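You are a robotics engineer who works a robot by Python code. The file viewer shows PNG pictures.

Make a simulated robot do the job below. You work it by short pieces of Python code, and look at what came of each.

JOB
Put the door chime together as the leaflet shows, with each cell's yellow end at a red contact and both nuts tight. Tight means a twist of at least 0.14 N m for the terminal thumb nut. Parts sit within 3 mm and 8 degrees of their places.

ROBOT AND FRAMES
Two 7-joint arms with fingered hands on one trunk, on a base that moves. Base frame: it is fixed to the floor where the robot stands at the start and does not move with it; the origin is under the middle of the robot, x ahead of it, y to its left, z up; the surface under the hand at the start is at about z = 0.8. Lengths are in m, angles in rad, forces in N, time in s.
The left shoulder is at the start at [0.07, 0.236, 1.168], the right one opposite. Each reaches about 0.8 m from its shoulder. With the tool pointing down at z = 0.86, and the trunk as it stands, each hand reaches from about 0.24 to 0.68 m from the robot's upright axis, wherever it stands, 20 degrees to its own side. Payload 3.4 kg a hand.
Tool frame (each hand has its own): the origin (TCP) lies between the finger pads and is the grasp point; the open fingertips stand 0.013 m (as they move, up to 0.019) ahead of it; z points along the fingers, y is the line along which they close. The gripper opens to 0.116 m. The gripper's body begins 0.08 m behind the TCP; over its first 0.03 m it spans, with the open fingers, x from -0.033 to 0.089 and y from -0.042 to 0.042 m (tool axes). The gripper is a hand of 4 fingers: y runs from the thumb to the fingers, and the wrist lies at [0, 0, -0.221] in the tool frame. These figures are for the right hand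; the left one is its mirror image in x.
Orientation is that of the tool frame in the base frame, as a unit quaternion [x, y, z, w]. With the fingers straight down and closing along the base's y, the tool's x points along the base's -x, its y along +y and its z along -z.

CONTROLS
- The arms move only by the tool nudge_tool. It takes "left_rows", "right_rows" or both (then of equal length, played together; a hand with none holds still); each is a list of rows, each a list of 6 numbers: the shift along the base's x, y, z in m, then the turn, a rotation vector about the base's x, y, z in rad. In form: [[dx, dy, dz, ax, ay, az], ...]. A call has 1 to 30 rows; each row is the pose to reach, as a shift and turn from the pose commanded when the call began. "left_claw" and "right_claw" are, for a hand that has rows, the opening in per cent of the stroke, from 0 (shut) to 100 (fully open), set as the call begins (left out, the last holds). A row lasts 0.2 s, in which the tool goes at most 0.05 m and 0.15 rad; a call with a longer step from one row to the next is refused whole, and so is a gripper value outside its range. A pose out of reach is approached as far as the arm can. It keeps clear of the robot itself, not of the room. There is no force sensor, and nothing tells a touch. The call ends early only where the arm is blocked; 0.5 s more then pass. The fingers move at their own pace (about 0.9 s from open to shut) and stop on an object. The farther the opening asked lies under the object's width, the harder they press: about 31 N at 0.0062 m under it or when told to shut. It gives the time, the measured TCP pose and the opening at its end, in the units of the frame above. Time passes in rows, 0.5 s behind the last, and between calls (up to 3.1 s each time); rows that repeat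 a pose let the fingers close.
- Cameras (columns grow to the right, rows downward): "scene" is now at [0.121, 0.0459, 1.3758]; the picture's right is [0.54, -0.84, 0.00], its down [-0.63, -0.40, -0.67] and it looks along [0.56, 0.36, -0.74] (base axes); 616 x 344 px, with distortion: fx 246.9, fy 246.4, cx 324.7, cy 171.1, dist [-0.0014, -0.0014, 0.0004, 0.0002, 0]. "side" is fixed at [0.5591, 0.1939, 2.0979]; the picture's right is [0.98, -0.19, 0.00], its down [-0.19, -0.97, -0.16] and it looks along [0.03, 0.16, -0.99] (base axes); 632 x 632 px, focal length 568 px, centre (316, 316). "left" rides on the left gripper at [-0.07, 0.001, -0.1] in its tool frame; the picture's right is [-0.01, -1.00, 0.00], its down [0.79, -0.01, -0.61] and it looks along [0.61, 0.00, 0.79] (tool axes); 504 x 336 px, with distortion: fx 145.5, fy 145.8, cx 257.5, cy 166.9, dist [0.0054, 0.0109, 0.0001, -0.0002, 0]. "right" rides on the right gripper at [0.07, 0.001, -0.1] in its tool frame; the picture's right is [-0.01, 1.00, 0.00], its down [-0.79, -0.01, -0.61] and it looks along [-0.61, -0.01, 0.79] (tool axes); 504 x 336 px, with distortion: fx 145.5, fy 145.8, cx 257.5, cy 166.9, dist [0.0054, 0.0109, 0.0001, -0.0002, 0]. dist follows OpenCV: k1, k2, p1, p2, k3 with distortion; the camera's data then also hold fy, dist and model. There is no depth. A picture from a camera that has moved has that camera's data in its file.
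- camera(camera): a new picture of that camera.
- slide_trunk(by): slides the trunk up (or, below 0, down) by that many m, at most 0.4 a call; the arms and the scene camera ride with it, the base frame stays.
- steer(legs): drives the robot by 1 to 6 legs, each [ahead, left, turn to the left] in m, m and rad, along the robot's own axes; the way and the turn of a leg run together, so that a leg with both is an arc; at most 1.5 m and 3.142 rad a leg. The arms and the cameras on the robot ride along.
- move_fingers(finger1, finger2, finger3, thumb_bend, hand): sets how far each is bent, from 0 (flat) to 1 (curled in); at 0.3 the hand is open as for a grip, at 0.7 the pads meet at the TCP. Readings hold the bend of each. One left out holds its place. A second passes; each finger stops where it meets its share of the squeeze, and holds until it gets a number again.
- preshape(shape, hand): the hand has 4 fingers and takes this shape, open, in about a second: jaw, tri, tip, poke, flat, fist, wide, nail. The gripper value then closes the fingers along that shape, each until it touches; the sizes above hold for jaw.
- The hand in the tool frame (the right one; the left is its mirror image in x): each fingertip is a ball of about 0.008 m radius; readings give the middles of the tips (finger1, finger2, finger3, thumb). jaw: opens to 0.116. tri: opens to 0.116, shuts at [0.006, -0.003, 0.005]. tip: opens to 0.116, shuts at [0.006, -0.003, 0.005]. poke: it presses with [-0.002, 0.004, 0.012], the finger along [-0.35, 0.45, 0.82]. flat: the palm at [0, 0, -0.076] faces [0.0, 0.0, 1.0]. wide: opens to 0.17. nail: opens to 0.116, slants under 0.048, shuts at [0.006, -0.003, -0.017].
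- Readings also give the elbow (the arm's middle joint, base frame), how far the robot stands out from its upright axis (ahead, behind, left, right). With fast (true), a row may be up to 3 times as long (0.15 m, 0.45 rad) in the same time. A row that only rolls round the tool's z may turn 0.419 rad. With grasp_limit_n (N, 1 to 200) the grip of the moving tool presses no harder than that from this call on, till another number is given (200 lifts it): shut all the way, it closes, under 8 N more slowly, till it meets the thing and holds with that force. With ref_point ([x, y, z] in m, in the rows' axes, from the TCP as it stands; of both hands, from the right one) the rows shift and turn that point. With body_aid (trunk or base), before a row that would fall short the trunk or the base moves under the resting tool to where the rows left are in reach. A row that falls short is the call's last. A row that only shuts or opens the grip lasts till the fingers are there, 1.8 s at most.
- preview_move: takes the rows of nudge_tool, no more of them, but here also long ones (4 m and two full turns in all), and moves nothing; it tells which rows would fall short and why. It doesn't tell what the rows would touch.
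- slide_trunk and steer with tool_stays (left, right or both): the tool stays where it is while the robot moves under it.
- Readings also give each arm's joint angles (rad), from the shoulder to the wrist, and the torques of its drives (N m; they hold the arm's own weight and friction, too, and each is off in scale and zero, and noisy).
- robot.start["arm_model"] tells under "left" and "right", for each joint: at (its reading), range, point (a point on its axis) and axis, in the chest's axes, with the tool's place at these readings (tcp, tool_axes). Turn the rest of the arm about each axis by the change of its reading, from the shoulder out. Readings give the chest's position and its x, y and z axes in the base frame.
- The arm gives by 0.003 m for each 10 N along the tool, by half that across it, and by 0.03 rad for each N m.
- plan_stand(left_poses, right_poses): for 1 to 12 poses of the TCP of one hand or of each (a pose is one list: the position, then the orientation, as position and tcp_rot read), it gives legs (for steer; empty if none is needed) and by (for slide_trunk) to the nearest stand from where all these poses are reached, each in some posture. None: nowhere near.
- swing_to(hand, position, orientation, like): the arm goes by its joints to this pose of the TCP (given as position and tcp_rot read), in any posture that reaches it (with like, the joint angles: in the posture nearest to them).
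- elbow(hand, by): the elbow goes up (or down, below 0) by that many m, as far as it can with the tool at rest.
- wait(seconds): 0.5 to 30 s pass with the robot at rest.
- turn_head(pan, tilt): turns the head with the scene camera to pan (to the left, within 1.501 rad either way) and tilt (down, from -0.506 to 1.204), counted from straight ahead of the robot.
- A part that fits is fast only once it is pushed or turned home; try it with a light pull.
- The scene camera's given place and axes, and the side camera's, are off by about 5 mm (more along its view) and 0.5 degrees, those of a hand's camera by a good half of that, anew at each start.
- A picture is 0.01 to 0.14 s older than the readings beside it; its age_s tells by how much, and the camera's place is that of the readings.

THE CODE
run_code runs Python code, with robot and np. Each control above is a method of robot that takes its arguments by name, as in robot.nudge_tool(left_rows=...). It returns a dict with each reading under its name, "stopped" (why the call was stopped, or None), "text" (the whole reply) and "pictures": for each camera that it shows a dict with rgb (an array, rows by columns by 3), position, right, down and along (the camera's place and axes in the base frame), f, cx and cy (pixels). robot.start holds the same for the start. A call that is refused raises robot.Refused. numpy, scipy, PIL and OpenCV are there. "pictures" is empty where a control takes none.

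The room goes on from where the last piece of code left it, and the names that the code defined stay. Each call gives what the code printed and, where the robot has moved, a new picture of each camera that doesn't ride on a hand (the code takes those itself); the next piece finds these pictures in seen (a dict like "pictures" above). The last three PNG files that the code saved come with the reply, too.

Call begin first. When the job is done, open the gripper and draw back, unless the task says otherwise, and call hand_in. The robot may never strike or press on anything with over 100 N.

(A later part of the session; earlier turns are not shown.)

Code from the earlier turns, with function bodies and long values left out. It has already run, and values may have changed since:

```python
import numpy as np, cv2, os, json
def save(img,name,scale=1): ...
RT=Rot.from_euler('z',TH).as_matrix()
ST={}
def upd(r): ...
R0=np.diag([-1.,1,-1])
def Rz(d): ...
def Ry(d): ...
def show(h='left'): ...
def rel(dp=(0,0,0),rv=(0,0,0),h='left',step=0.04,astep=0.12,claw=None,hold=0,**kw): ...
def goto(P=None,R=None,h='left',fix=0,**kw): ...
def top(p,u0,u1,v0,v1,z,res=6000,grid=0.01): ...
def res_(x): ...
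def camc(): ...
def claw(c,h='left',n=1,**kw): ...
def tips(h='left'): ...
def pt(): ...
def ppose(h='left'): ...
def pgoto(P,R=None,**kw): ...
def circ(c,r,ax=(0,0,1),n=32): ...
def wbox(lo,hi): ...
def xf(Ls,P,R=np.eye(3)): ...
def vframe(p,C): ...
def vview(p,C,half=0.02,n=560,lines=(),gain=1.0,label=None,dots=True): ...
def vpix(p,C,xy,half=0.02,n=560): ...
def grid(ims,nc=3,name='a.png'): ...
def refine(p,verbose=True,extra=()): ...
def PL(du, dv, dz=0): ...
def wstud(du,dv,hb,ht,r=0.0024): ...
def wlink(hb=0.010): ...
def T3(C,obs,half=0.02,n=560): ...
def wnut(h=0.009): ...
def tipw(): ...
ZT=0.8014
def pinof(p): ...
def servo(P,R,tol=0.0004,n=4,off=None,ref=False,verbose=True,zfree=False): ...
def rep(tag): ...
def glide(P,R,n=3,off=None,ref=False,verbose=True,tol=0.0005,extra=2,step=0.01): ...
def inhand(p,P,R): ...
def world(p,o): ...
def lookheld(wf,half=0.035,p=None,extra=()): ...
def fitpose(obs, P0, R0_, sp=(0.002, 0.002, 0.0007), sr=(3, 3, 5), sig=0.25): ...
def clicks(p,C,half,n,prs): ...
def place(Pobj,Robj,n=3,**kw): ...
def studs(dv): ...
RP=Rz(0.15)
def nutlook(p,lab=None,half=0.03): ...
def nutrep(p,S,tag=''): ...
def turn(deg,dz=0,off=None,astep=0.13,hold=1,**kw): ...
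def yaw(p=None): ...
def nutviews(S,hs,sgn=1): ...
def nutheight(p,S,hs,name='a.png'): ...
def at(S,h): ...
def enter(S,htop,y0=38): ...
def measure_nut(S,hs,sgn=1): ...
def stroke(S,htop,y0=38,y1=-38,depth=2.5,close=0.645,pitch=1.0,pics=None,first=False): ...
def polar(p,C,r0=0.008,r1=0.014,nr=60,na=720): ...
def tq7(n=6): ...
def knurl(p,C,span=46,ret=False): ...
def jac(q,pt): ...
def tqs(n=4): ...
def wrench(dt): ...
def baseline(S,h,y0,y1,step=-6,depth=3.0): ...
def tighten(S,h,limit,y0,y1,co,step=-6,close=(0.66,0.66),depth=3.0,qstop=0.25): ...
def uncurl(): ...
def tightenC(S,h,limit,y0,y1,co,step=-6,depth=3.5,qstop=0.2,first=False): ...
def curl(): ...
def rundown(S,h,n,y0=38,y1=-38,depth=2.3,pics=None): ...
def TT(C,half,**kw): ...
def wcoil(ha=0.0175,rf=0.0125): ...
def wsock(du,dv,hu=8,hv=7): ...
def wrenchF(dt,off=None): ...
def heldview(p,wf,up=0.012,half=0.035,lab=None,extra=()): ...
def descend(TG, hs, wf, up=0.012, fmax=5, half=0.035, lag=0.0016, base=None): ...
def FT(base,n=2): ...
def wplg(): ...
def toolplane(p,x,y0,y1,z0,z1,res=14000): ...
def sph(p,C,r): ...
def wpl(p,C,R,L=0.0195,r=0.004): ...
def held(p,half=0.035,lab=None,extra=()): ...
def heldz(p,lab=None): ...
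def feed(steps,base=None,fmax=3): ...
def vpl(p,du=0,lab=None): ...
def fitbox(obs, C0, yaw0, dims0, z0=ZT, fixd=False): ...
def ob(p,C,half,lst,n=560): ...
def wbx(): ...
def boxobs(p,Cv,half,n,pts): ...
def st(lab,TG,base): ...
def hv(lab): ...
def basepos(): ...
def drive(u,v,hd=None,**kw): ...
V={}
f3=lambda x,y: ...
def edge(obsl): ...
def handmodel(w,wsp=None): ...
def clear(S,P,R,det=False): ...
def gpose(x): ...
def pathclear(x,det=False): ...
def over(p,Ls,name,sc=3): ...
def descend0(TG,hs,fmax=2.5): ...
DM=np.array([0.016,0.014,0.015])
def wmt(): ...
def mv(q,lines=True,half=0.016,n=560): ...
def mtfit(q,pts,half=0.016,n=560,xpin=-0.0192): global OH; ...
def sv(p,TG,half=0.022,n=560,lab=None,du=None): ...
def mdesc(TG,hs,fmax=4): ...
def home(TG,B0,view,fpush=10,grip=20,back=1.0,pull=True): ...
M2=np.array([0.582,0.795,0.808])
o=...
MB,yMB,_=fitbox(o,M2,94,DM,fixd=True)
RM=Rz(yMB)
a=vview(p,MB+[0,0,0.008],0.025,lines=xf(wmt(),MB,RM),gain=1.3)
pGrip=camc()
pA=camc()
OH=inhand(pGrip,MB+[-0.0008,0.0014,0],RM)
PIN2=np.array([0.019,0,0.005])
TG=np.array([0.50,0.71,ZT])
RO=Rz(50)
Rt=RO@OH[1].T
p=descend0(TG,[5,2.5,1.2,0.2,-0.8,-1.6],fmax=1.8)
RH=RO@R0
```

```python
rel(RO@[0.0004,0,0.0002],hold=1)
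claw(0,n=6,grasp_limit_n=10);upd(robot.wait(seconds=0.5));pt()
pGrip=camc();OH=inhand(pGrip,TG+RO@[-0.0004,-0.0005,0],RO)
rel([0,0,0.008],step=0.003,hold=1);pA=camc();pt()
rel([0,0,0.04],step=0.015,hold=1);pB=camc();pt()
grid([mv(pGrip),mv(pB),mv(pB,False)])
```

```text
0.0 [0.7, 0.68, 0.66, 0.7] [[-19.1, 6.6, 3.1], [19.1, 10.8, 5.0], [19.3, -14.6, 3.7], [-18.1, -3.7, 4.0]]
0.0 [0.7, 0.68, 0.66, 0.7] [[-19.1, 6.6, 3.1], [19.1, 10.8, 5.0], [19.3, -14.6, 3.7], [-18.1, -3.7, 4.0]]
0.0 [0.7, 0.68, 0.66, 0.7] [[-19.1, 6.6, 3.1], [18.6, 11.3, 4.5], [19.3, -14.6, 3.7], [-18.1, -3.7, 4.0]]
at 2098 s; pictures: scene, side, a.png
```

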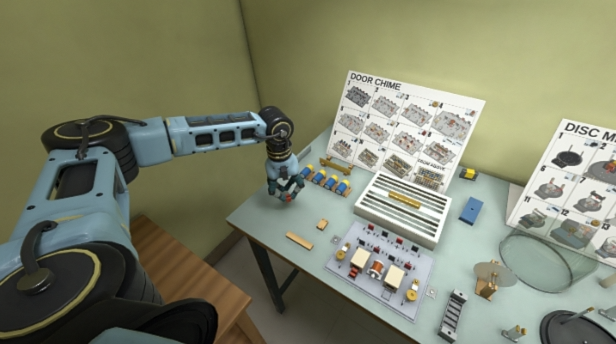

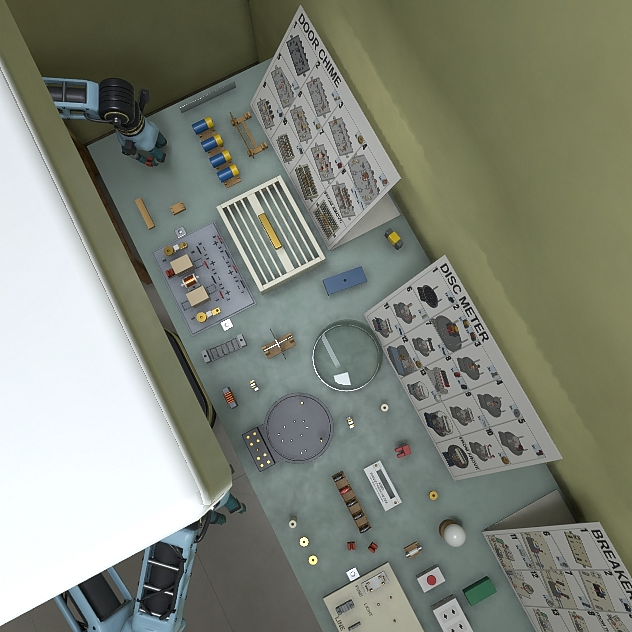

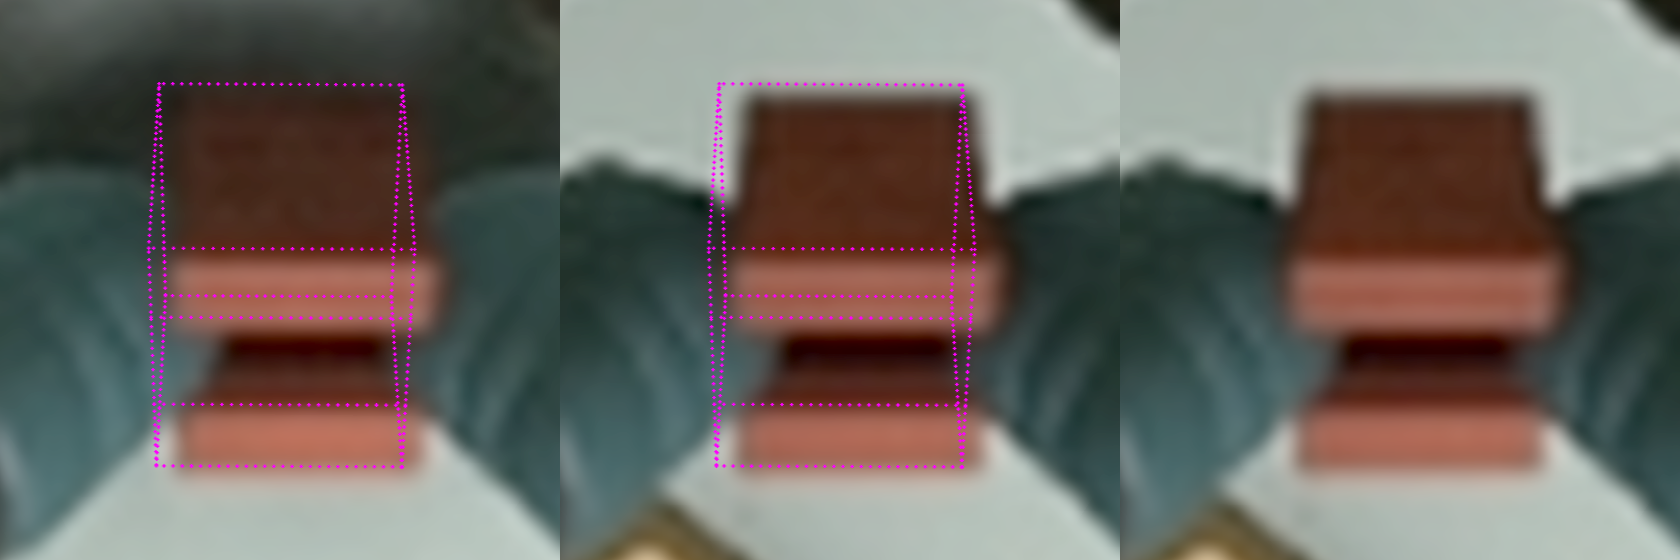

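```python
mtfit(pB,[(1305,92),(1535,91),(1290,257),(1564,255),(1296,473),(1545,473)],xpin=0.019)
TG=PL(34.3,34.5,0);RO=RP
Rt=RO@OH[1].T
goto(np.array([0.50,0.62,0.88])-Rt@OH[0],Rt,step=0.025)
goto(TG+[0.0,0.0,0.06]-Rt@OH[0],Rt,step=0.025);show()
p=place(TG+[0,0,0.03],RO,n=2,ref=True);p=refine(camc());V['a']=p
a=sv(p,TG,0.035,800)
p=place(TG+[0,0,0.012],RO,n=3,ref=True);p=refine(camc());V['b']=p
grid([a,sv(p,TG,0.035,800)],2);save(p['rgb'],'b.png',2)
```

```text
d [ 0.51 -1.11  0.04] rot [ 0.4   0.71 -0.25] res [-0.4  -0.02  0.38  0.05  0.25 -0.06 -0.3   0.05  0.16  0.01 -0.11 -0.03] xpin -0.09 OH [18.9  -1.52 14.12]
left P [0.5125 0.4564 0.8817] rpy [-0.81  0.    0.31] w 0.0 q [1.503, 0.653, -1.679, 1.775, -1.649, 1.422, -0.45] stop None
glide: meas-target [-0.34  0.41  0.27] est [-0.14  0.16  0.11] rot [ 0.14 -0.04 -0.16] n 4
refine 6 [ 0.13  0.27 -0.93] [ 0.01  0.   -0.07]
glide: meas-target [-0.01  0.31 -0.11] est [-0.    0.12 -0.04] rot [ 0.13 -0.04 -0.16] n 3
refine 5 [ 0.52  1.11 -0.62] [ 0.02  0.   -0.09]
at 2107 s; pictures: scene, side, a.png, b.png
```

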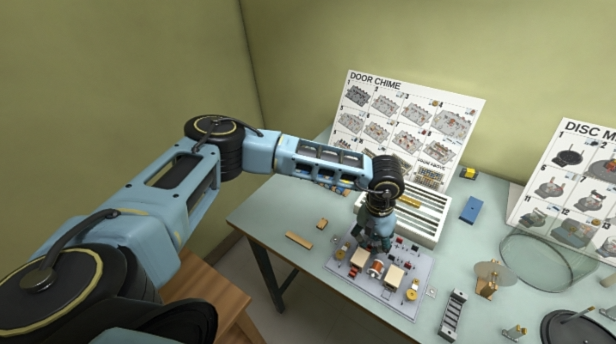

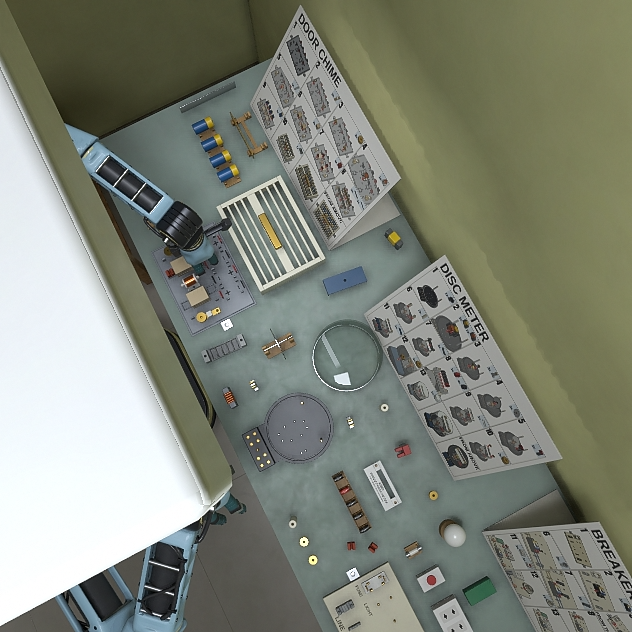

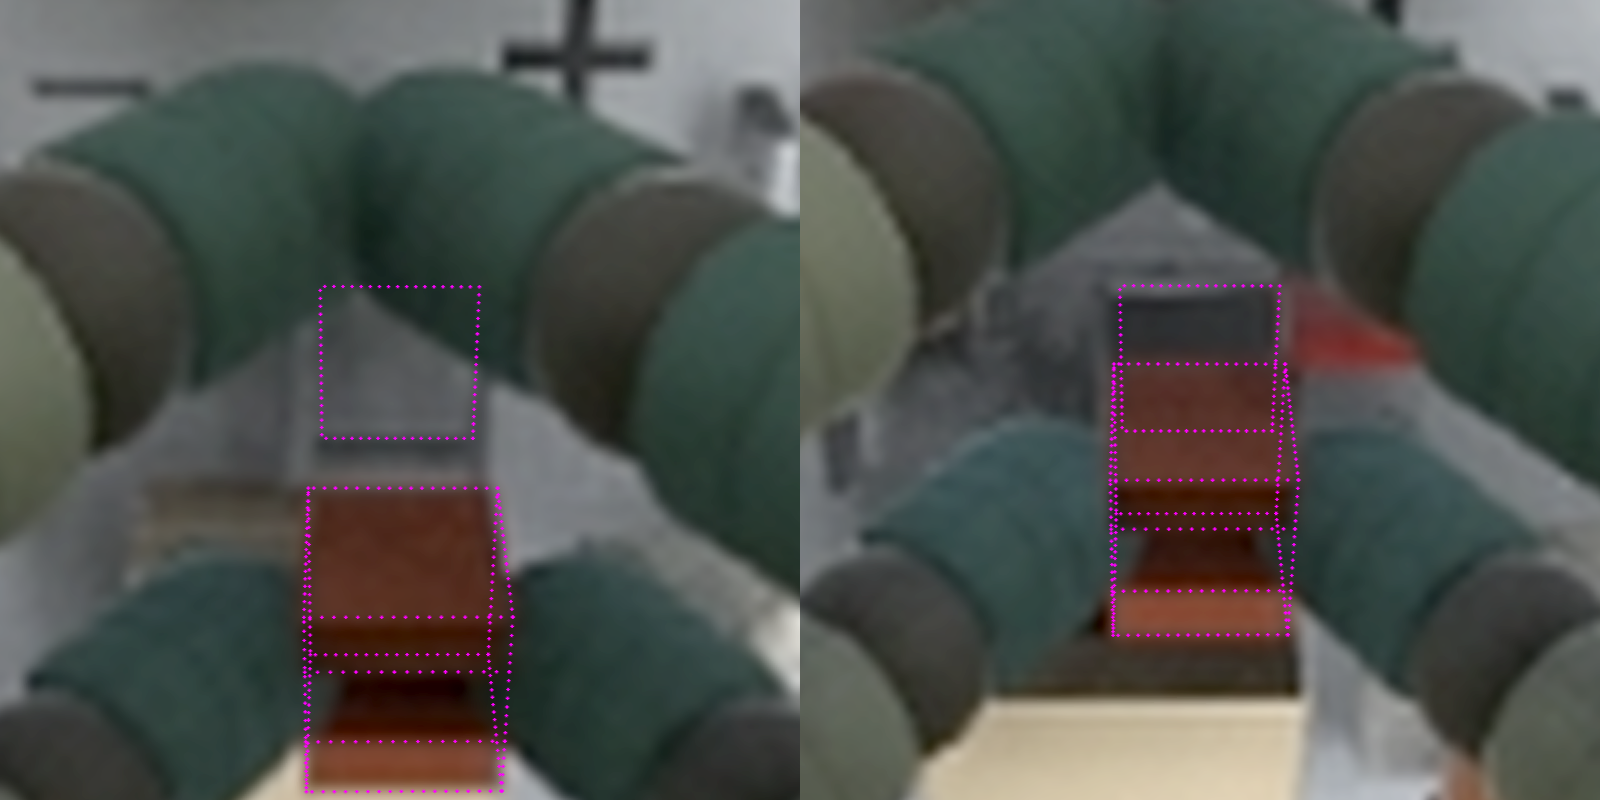

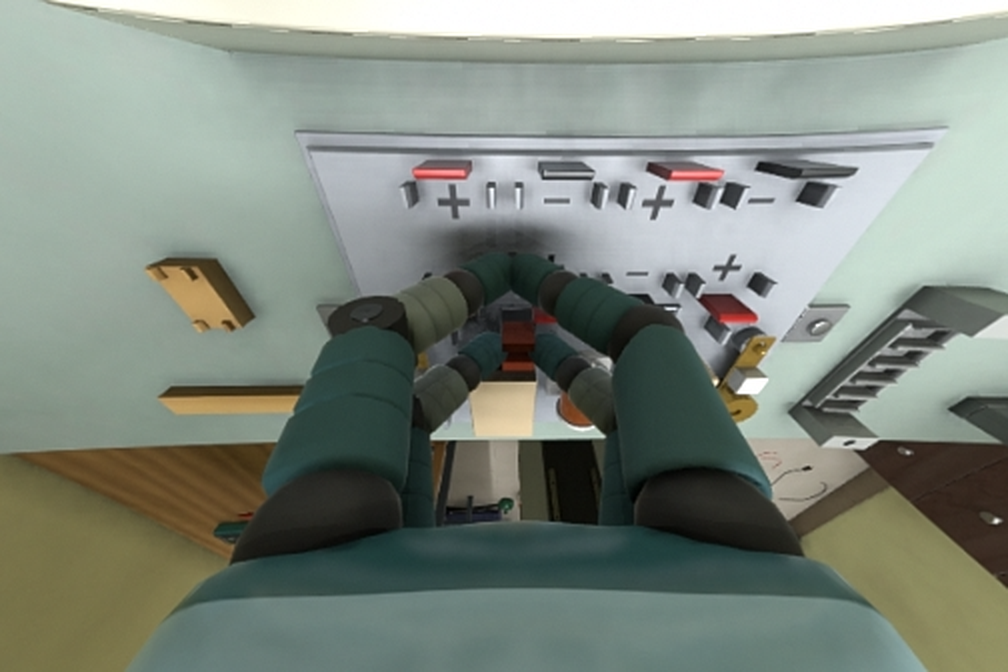

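```python
p=place(TG+[0,0,0.005],RO,n=2,extra=4,tol=0.0004,ref=True)
ims,B0=mdesc(TG,[5,3.7,2.5,1.3,0.2,-0.8])
grid(ims)
```

```text
glide: meas-target [ 0.14  0.12 -0.32] est [ 0.05  0.05 -0.13] rot [ 0.12  0.06 -0.16] n 3
h 3.7 obj-target [ 0.69 -0.43  4.2 ] F [ 0.5 -0.7 -1.7]
h 2.5 obj-target [ 0.33 -0.38  3.39] F [-0.2 -1.5 -3.3]
h 1.3 obj-target [0.53 0.05 2.7 ] F [ 0.7 -1.3 -3.6]
h 0.2 obj-target [0.34 0.23 1.75] F [ 0.2 -2.  -5.3]
resist
at 2114 s; pictures: scene, side, a.png
```

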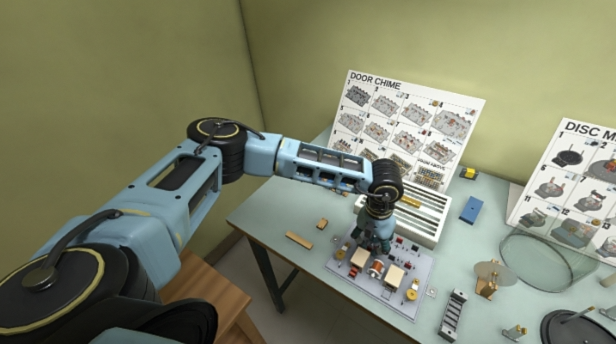

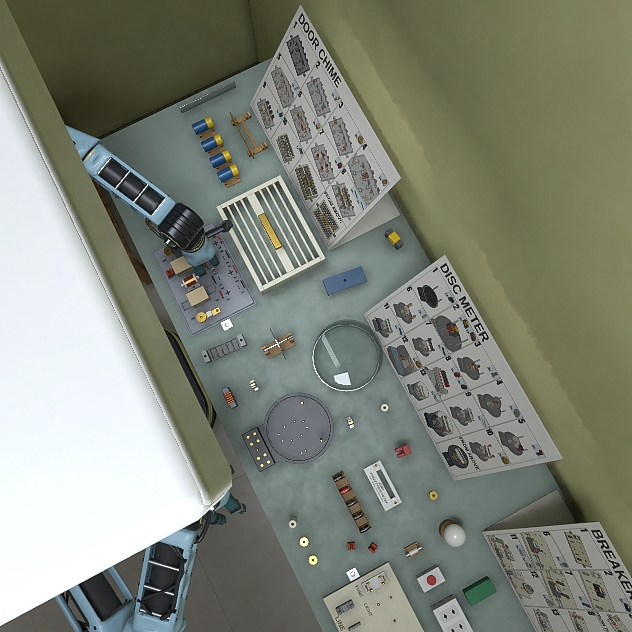

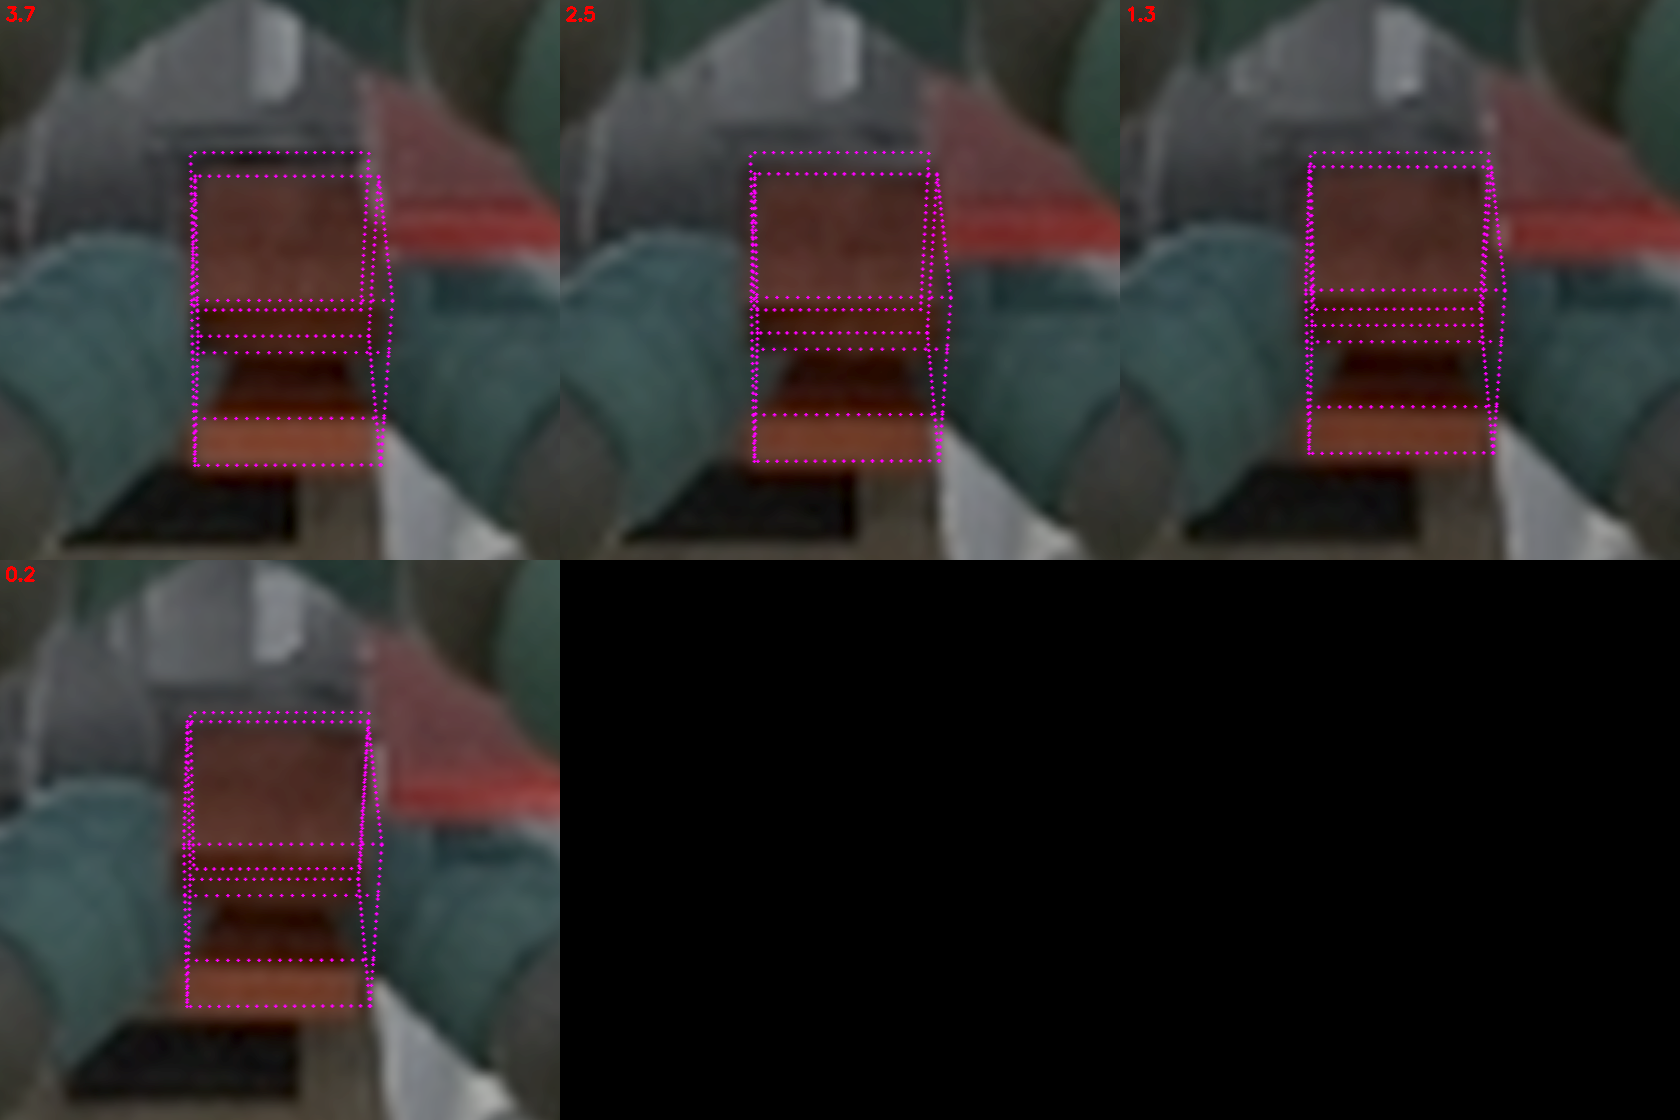

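```python
ims=[]
for d in([0,0.7,0],[-0.3,0.3,0],[0,0,-0.8]):
    rel(np.array(d)/1000,step=0.001,hold=1);p,F=st(str(d),TG,B0);ims.append(sv(p,TG,lab=str(d)))
grid(ims)
```

```text
[0, 0.7, 0] obj-target [0.35 0.23 1.71] F [-0.1 -1.8 -4.5] [[-19.1, 6.6, 3.1], [-18.1, -3.7, 4.0]]
[-0.3, 0.3, 0] obj-target [0.34 0.25 1.79] F [-0.  -2.  -4.9] [[-19.1, 6.6, 3.1], [-18.1, -3.7, 4.0]]
[0, 0, -0.8] obj-target [-0.14  0.51  0.32] F [ 0.3 -0.1 -1.9] [[-19.1, 6.6, 3.1], [-18.1, -3.7, 4.0]]
at 2117 s; pictures: scene, side, a.png
```

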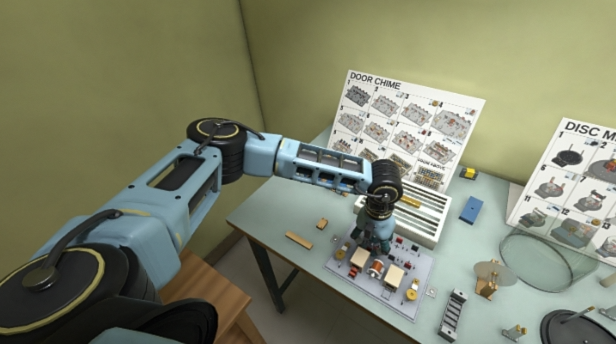

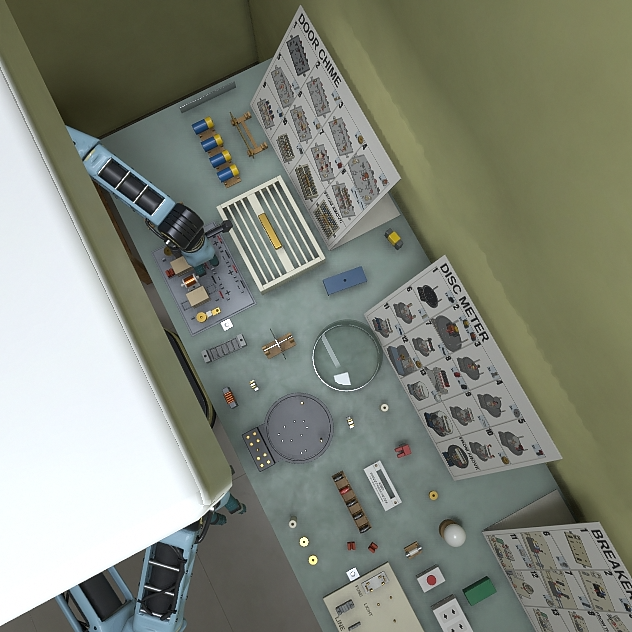

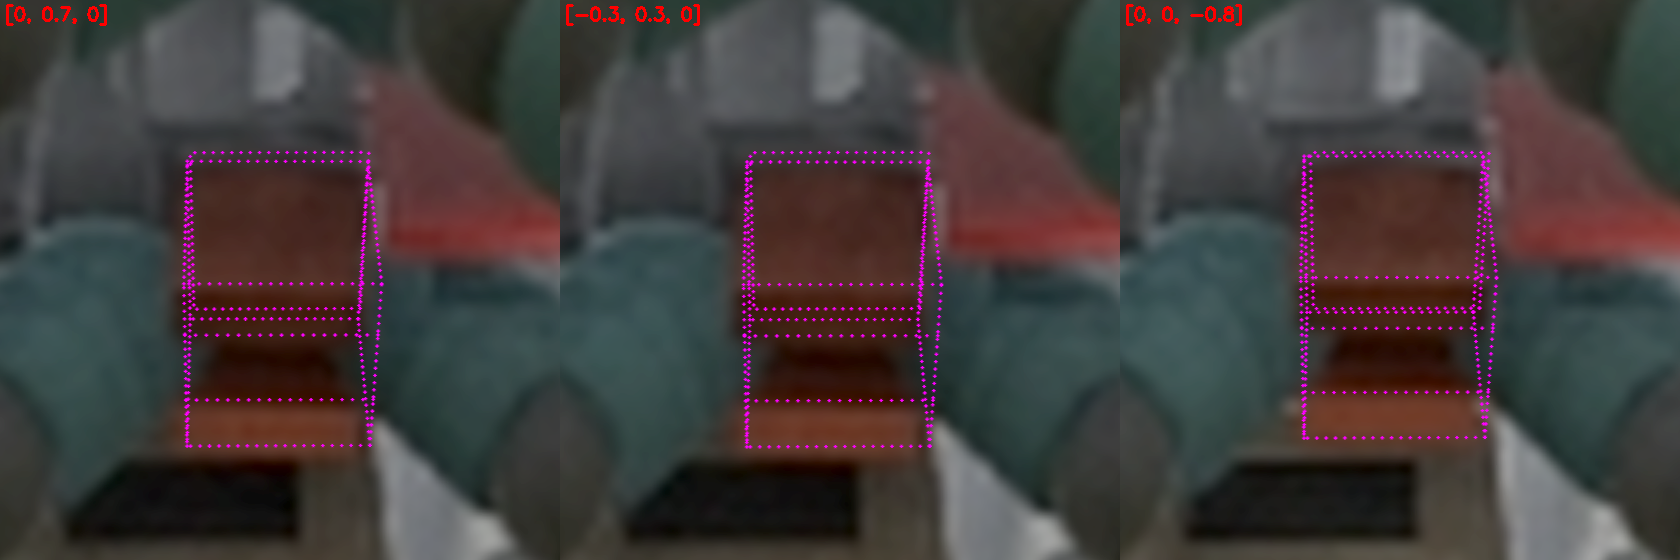

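```python
ims,u,F=home(TG,B0,sv,back=0.0)
grid(ims,2)
```

```text
push0 obj-target [ 0.12  0.66 -0.03] F [ 1.1 -0.1 -3.8] [[-19.1, 6.6, 3.1], [-18.1, -3.7, 4.0]]
push1 obj-target [ 0.1   0.68 -0.31] F [ 1.3 -0.5 -6.4] [[-19.1, 6.6, 3.1], [-18.1, -3.7, 4.0]]
push2 obj-target [ 0.05 -0.01 -0.72] F [-0.1 -0.1 -8.4] [[-19.1, 6.6, 3.1], [-18.1, -3.7, 4.0]]
push3 obj-target [ 0.03  0.09 -0.87] F [  0.7  -0.  -11.9] [[-19.1, 6.6, 3.1], [-18.1, -3.7, 4.0]]
up obj-target [ 0.02 -0.11 -0.62] F [-0.   2.   0.1] [[-19.1, 6.6, 3.1], [-18.1, -3.7, 4.0]]
pull0 obj-target [ 0.05 -0.08 -0.57] F [-0.5  2.4  0.1] [[-19.1, 6.6, 3.1], [-18.1, -3.7, 4.0]]
pull1 obj-target [ 0.01 -0.08 -0.34] F [-1.   3.   2.5] [[-19.1, 6.6, 3.1], [-18.1, -3.7, 4.0]]
at 2127 s; pictures: scene, side, a.png
```

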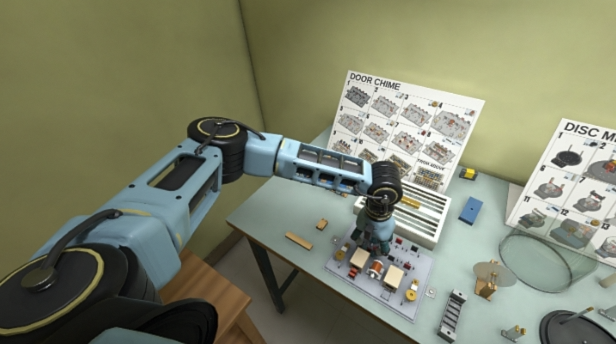

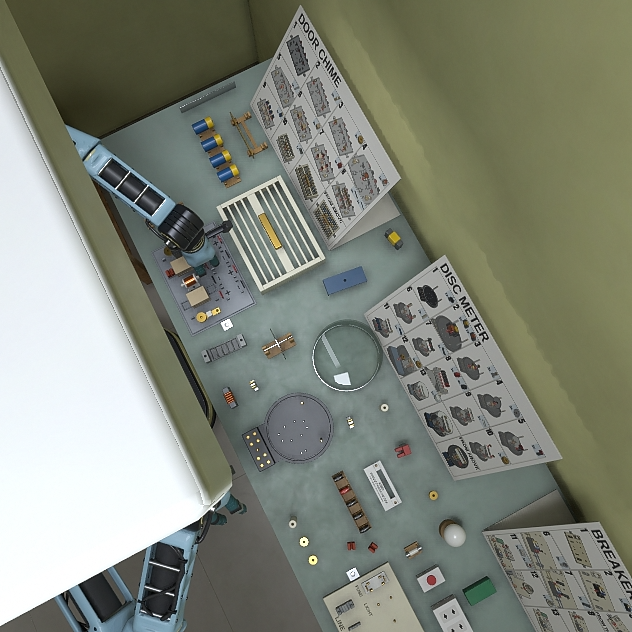

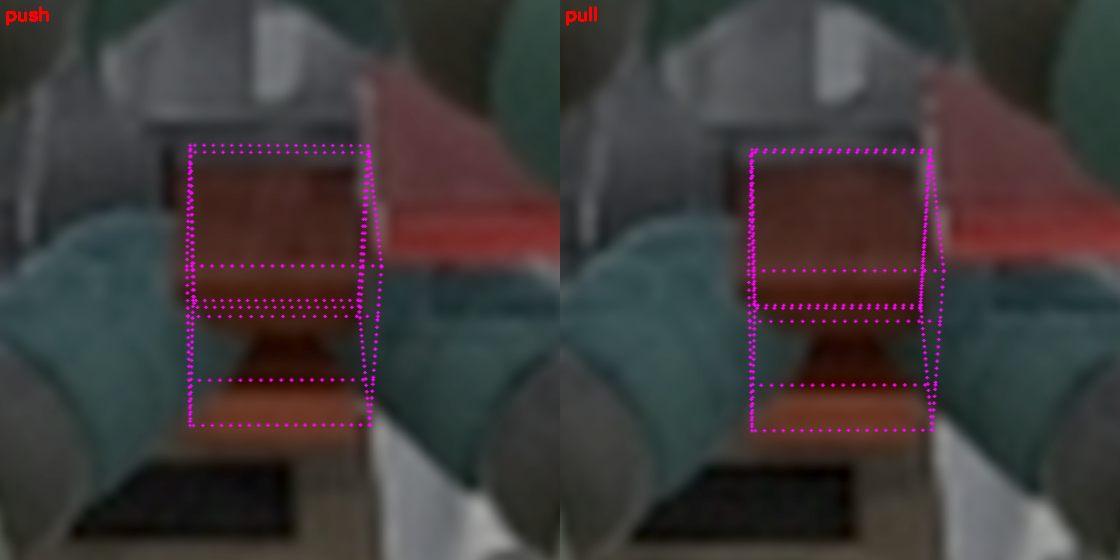

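```python
rel([0,-0.0005,-u],step=0.002,hold=1)
claw(21,n=4);pt()
rel([0,0,0.012],step=0.004);rel([0,0,0.04],step=0.015)
claw(70,n=3,grasp_limit_n=10)
TRL=TG.copy();TFL=PL(-34,42,0)
pgoto([0.47,0.455,0.875],R0,hold=1);V['a']=refine(camc())
pgoto([0.475,0.49,0.875],Rz(90)@Ry(10)@R0,hold=1);V['b']=refine(camc())
pgoto([0.475,0.42,0.875],Rz(-90)@Ry(10)@R0,hold=1);V['c']=refine(camc())
grid([vview(V[k],T_+[0,0,0.008],0.02,lines=xf(wmt(),T_,RP),gain=1.3,label=k) for T_ in(TRL,TFL) for k in 'abc'])
```

```text
0.0239 [0.62, 0.63, 0.61, 0.62] [[-19.5, 20.0, 5.2], [19.3, 19.1, 3.6], [18.6, -20.7, 5.0], [-17.9, -20.6, 4.7]]
refine 4 [-0.33  0.53  0.14] [ 0.01  0.01 -0.08]
refine 3 [-0.03  0.01 -0.11] [-0.    0.   -0.01]
refine 2 [-0.09  0.04 -0.05] [ 0.02  0.02 -0.01]
at 2141 s; pictures: scene, side, a.png
```

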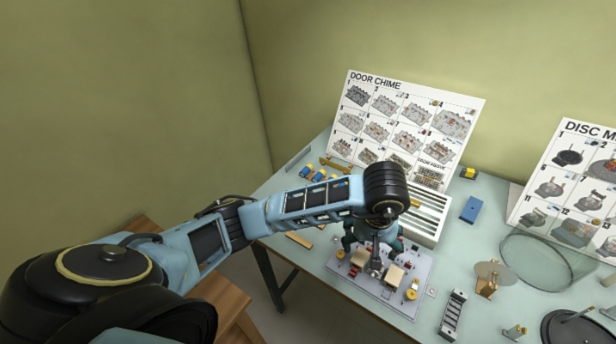

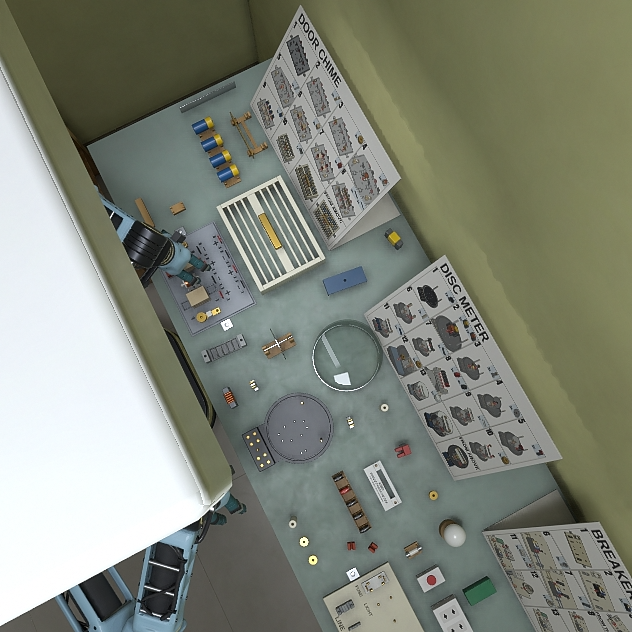

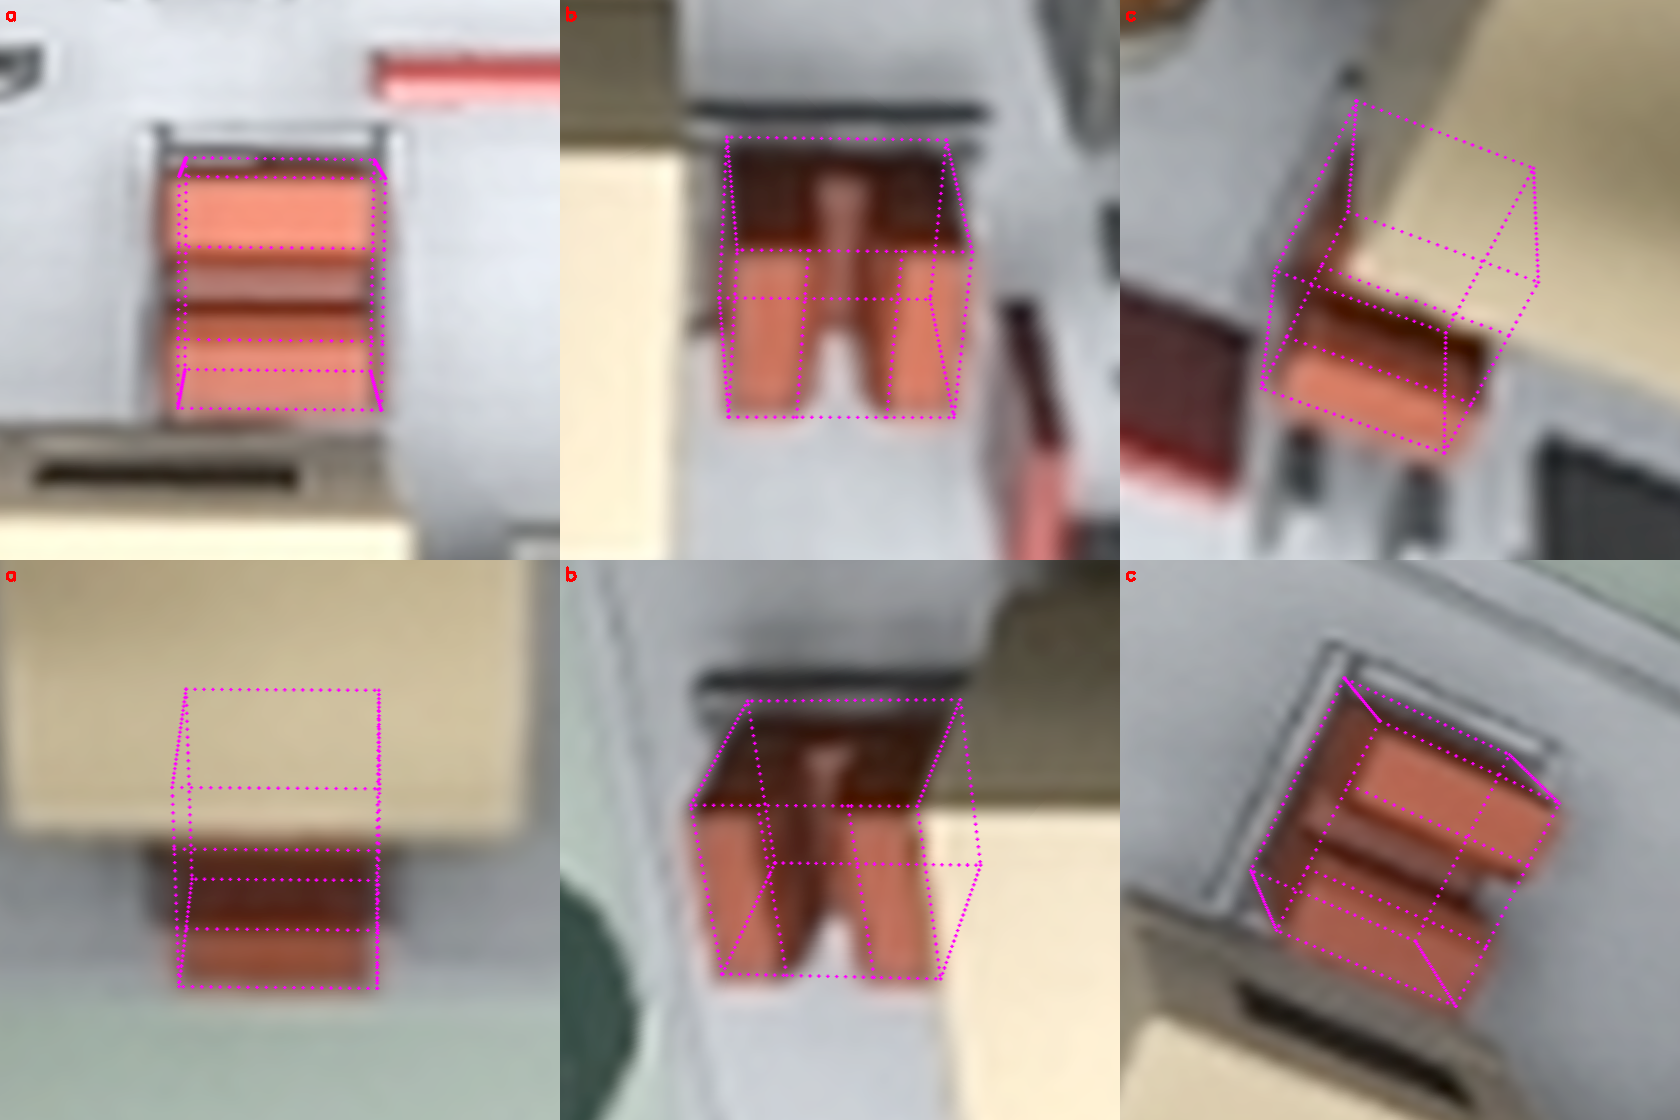

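```python
show();print(RT.T@np.array(ST['left_elbow']))
pgoto([0.47,0.48,0.93],Rz(-60)@R0)
pgoto([0.46,0.53,1.0],R0,claw=26);show();print(RT.T@np.array(ST['left_elbow']))
if ST['left_elbow'][2]<1.08:
    upd(robot.elbow(hand='left',by=0.12));show();print(RT.T@np.array(ST['left_elbow']))
```

```text
left P [0.4773 0.4508 0.8826] rpy [   0.37    9.75 -156.68] w 0.0819 q [0.707, 0.487, -0.878, 2.046, -2.391, 1.998, 3.023] stop None
[0.2963 0.6824 0.9854]
left P [0.4757 0.4511 0.8823] rpy [   0.15    9.73 -156.3 ] w 0.0428 q [0.695, 0.478, -0.866, 2.047, -2.407, 2.012, 3.018] stop None
[0.2956 0.681  0.9822]
left P [0.4757 0.451  0.8824] rpy [   0.08    9.87 -156.3 ] w 0.0281 q [0.695, 0.478, -0.866, 2.047, -2.407, 2.012, 3.018] stop None
[0.2956 0.681  0.9822]
at 2143 s; pictures: scene, side
```

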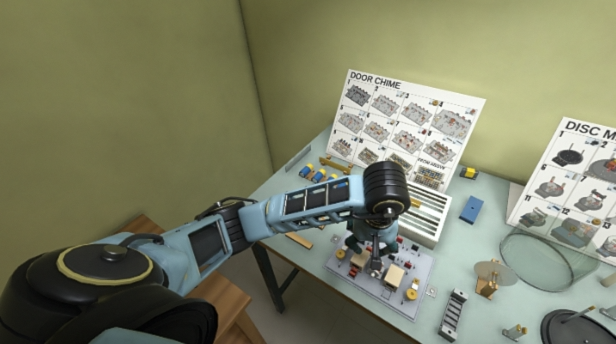

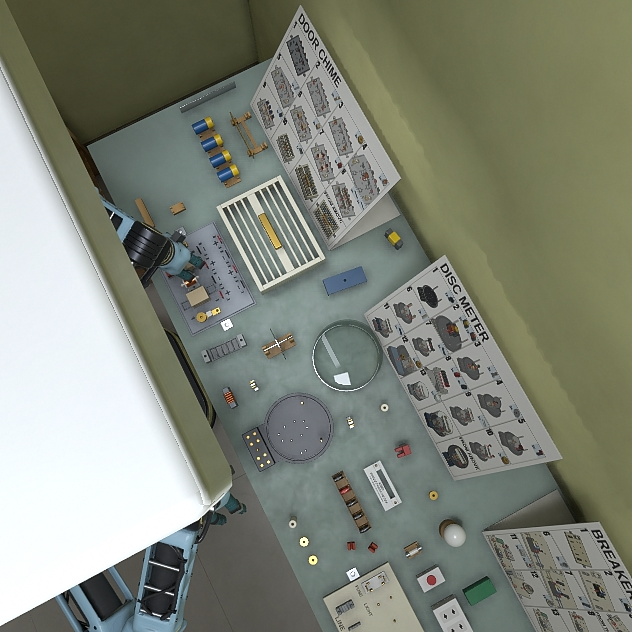

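```python
rel([0,0,0.05],[0,0,np.radians(-80)]);show()
pgoto([0.46,0.50,0.97],Rz(60)@R0);pgoto([0.46,0.53,1.0],R0);show();print(RT.T@np.array(ST['left_elbow']))
if ST['left_elbow'][2]<1.15:
    upd(robot.elbow(hand='left',by=float(1.18-ST['left_elbow'][2])));show();print(RT.T@np.array(ST['left_elbow']))
```

```text
left P [0.4774 0.4507 0.9323] rpy [  0.48   9.81 123.66] w 0.0289 q [0.951, 0.707, -0.941, 2.072, -1.925, 1.773, 1.717] stop None
left P [0.4429 0.5307 1.0055] rpy [-0.23  0.03 -0.28] w 0.0289 q [1.445, 0.986, -1.206, 2.142, -1.485, 1.822, -0.433] stop None
[0.2899 0.7866 1.1468]
left P [0.4431 0.5305 1.0058] rpy [-0.1   0.13 -0.28] w 0.0289 q [1.658, 1.012, -1.44, 2.142, -1.417, 1.716, -0.445] stop None
[0.2876 0.7912 1.1781]
at 2152 s; pictures: scene, side
```

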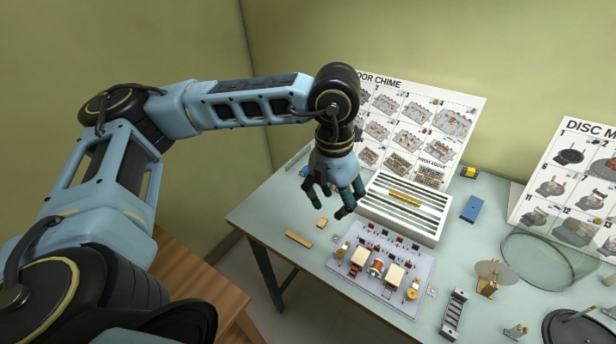

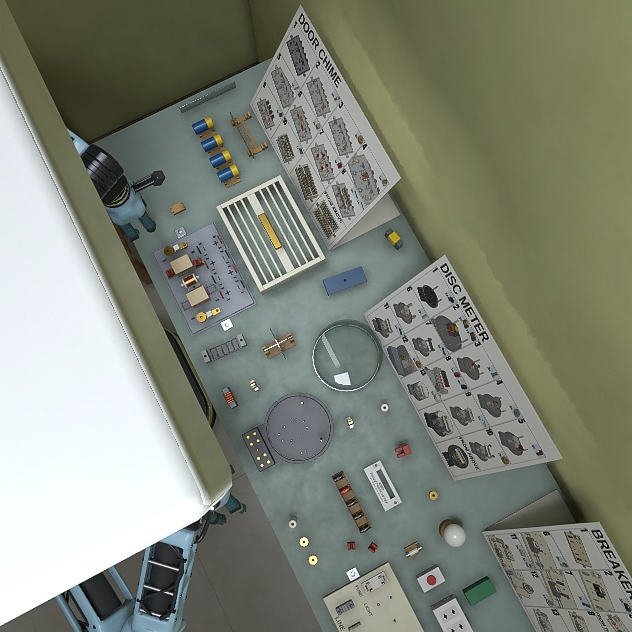

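```python
drive(0.06,-0.46,0)
upd(robot.turn_head(pan=0.45,tilt=0.8))
pgoto([0.53,-0.275,0.90],R0,hold=1);V['a']=camc()
pgoto([0.53,-0.275,0.89],Rz(-70)@R0,hold=1);V['b']=camc()
pgoto([0.53,-0.275,0.90],R0)
pgoto([0.53,-0.275,0.89],Rz(70)@R0,hold=1);V['c']=camc()
M3=np.array([0.520,-0.267,0.808]);M4=np.array([0.558,-0.289,0.808])
grid([vview(V[k],M,0.018,gain=1.3,label=k) for M in(M3,M4) for k in 'abc'],3,'b.png')
save(top(V['a'],0.42,0.62,-0.38,-0.16,ZT+0.01,res=5000),'a.png')
```

```text
base [ 0.058 -0.467 -0.385] None
at 2167 s; pictures: scene, side, b.png, a.png
```

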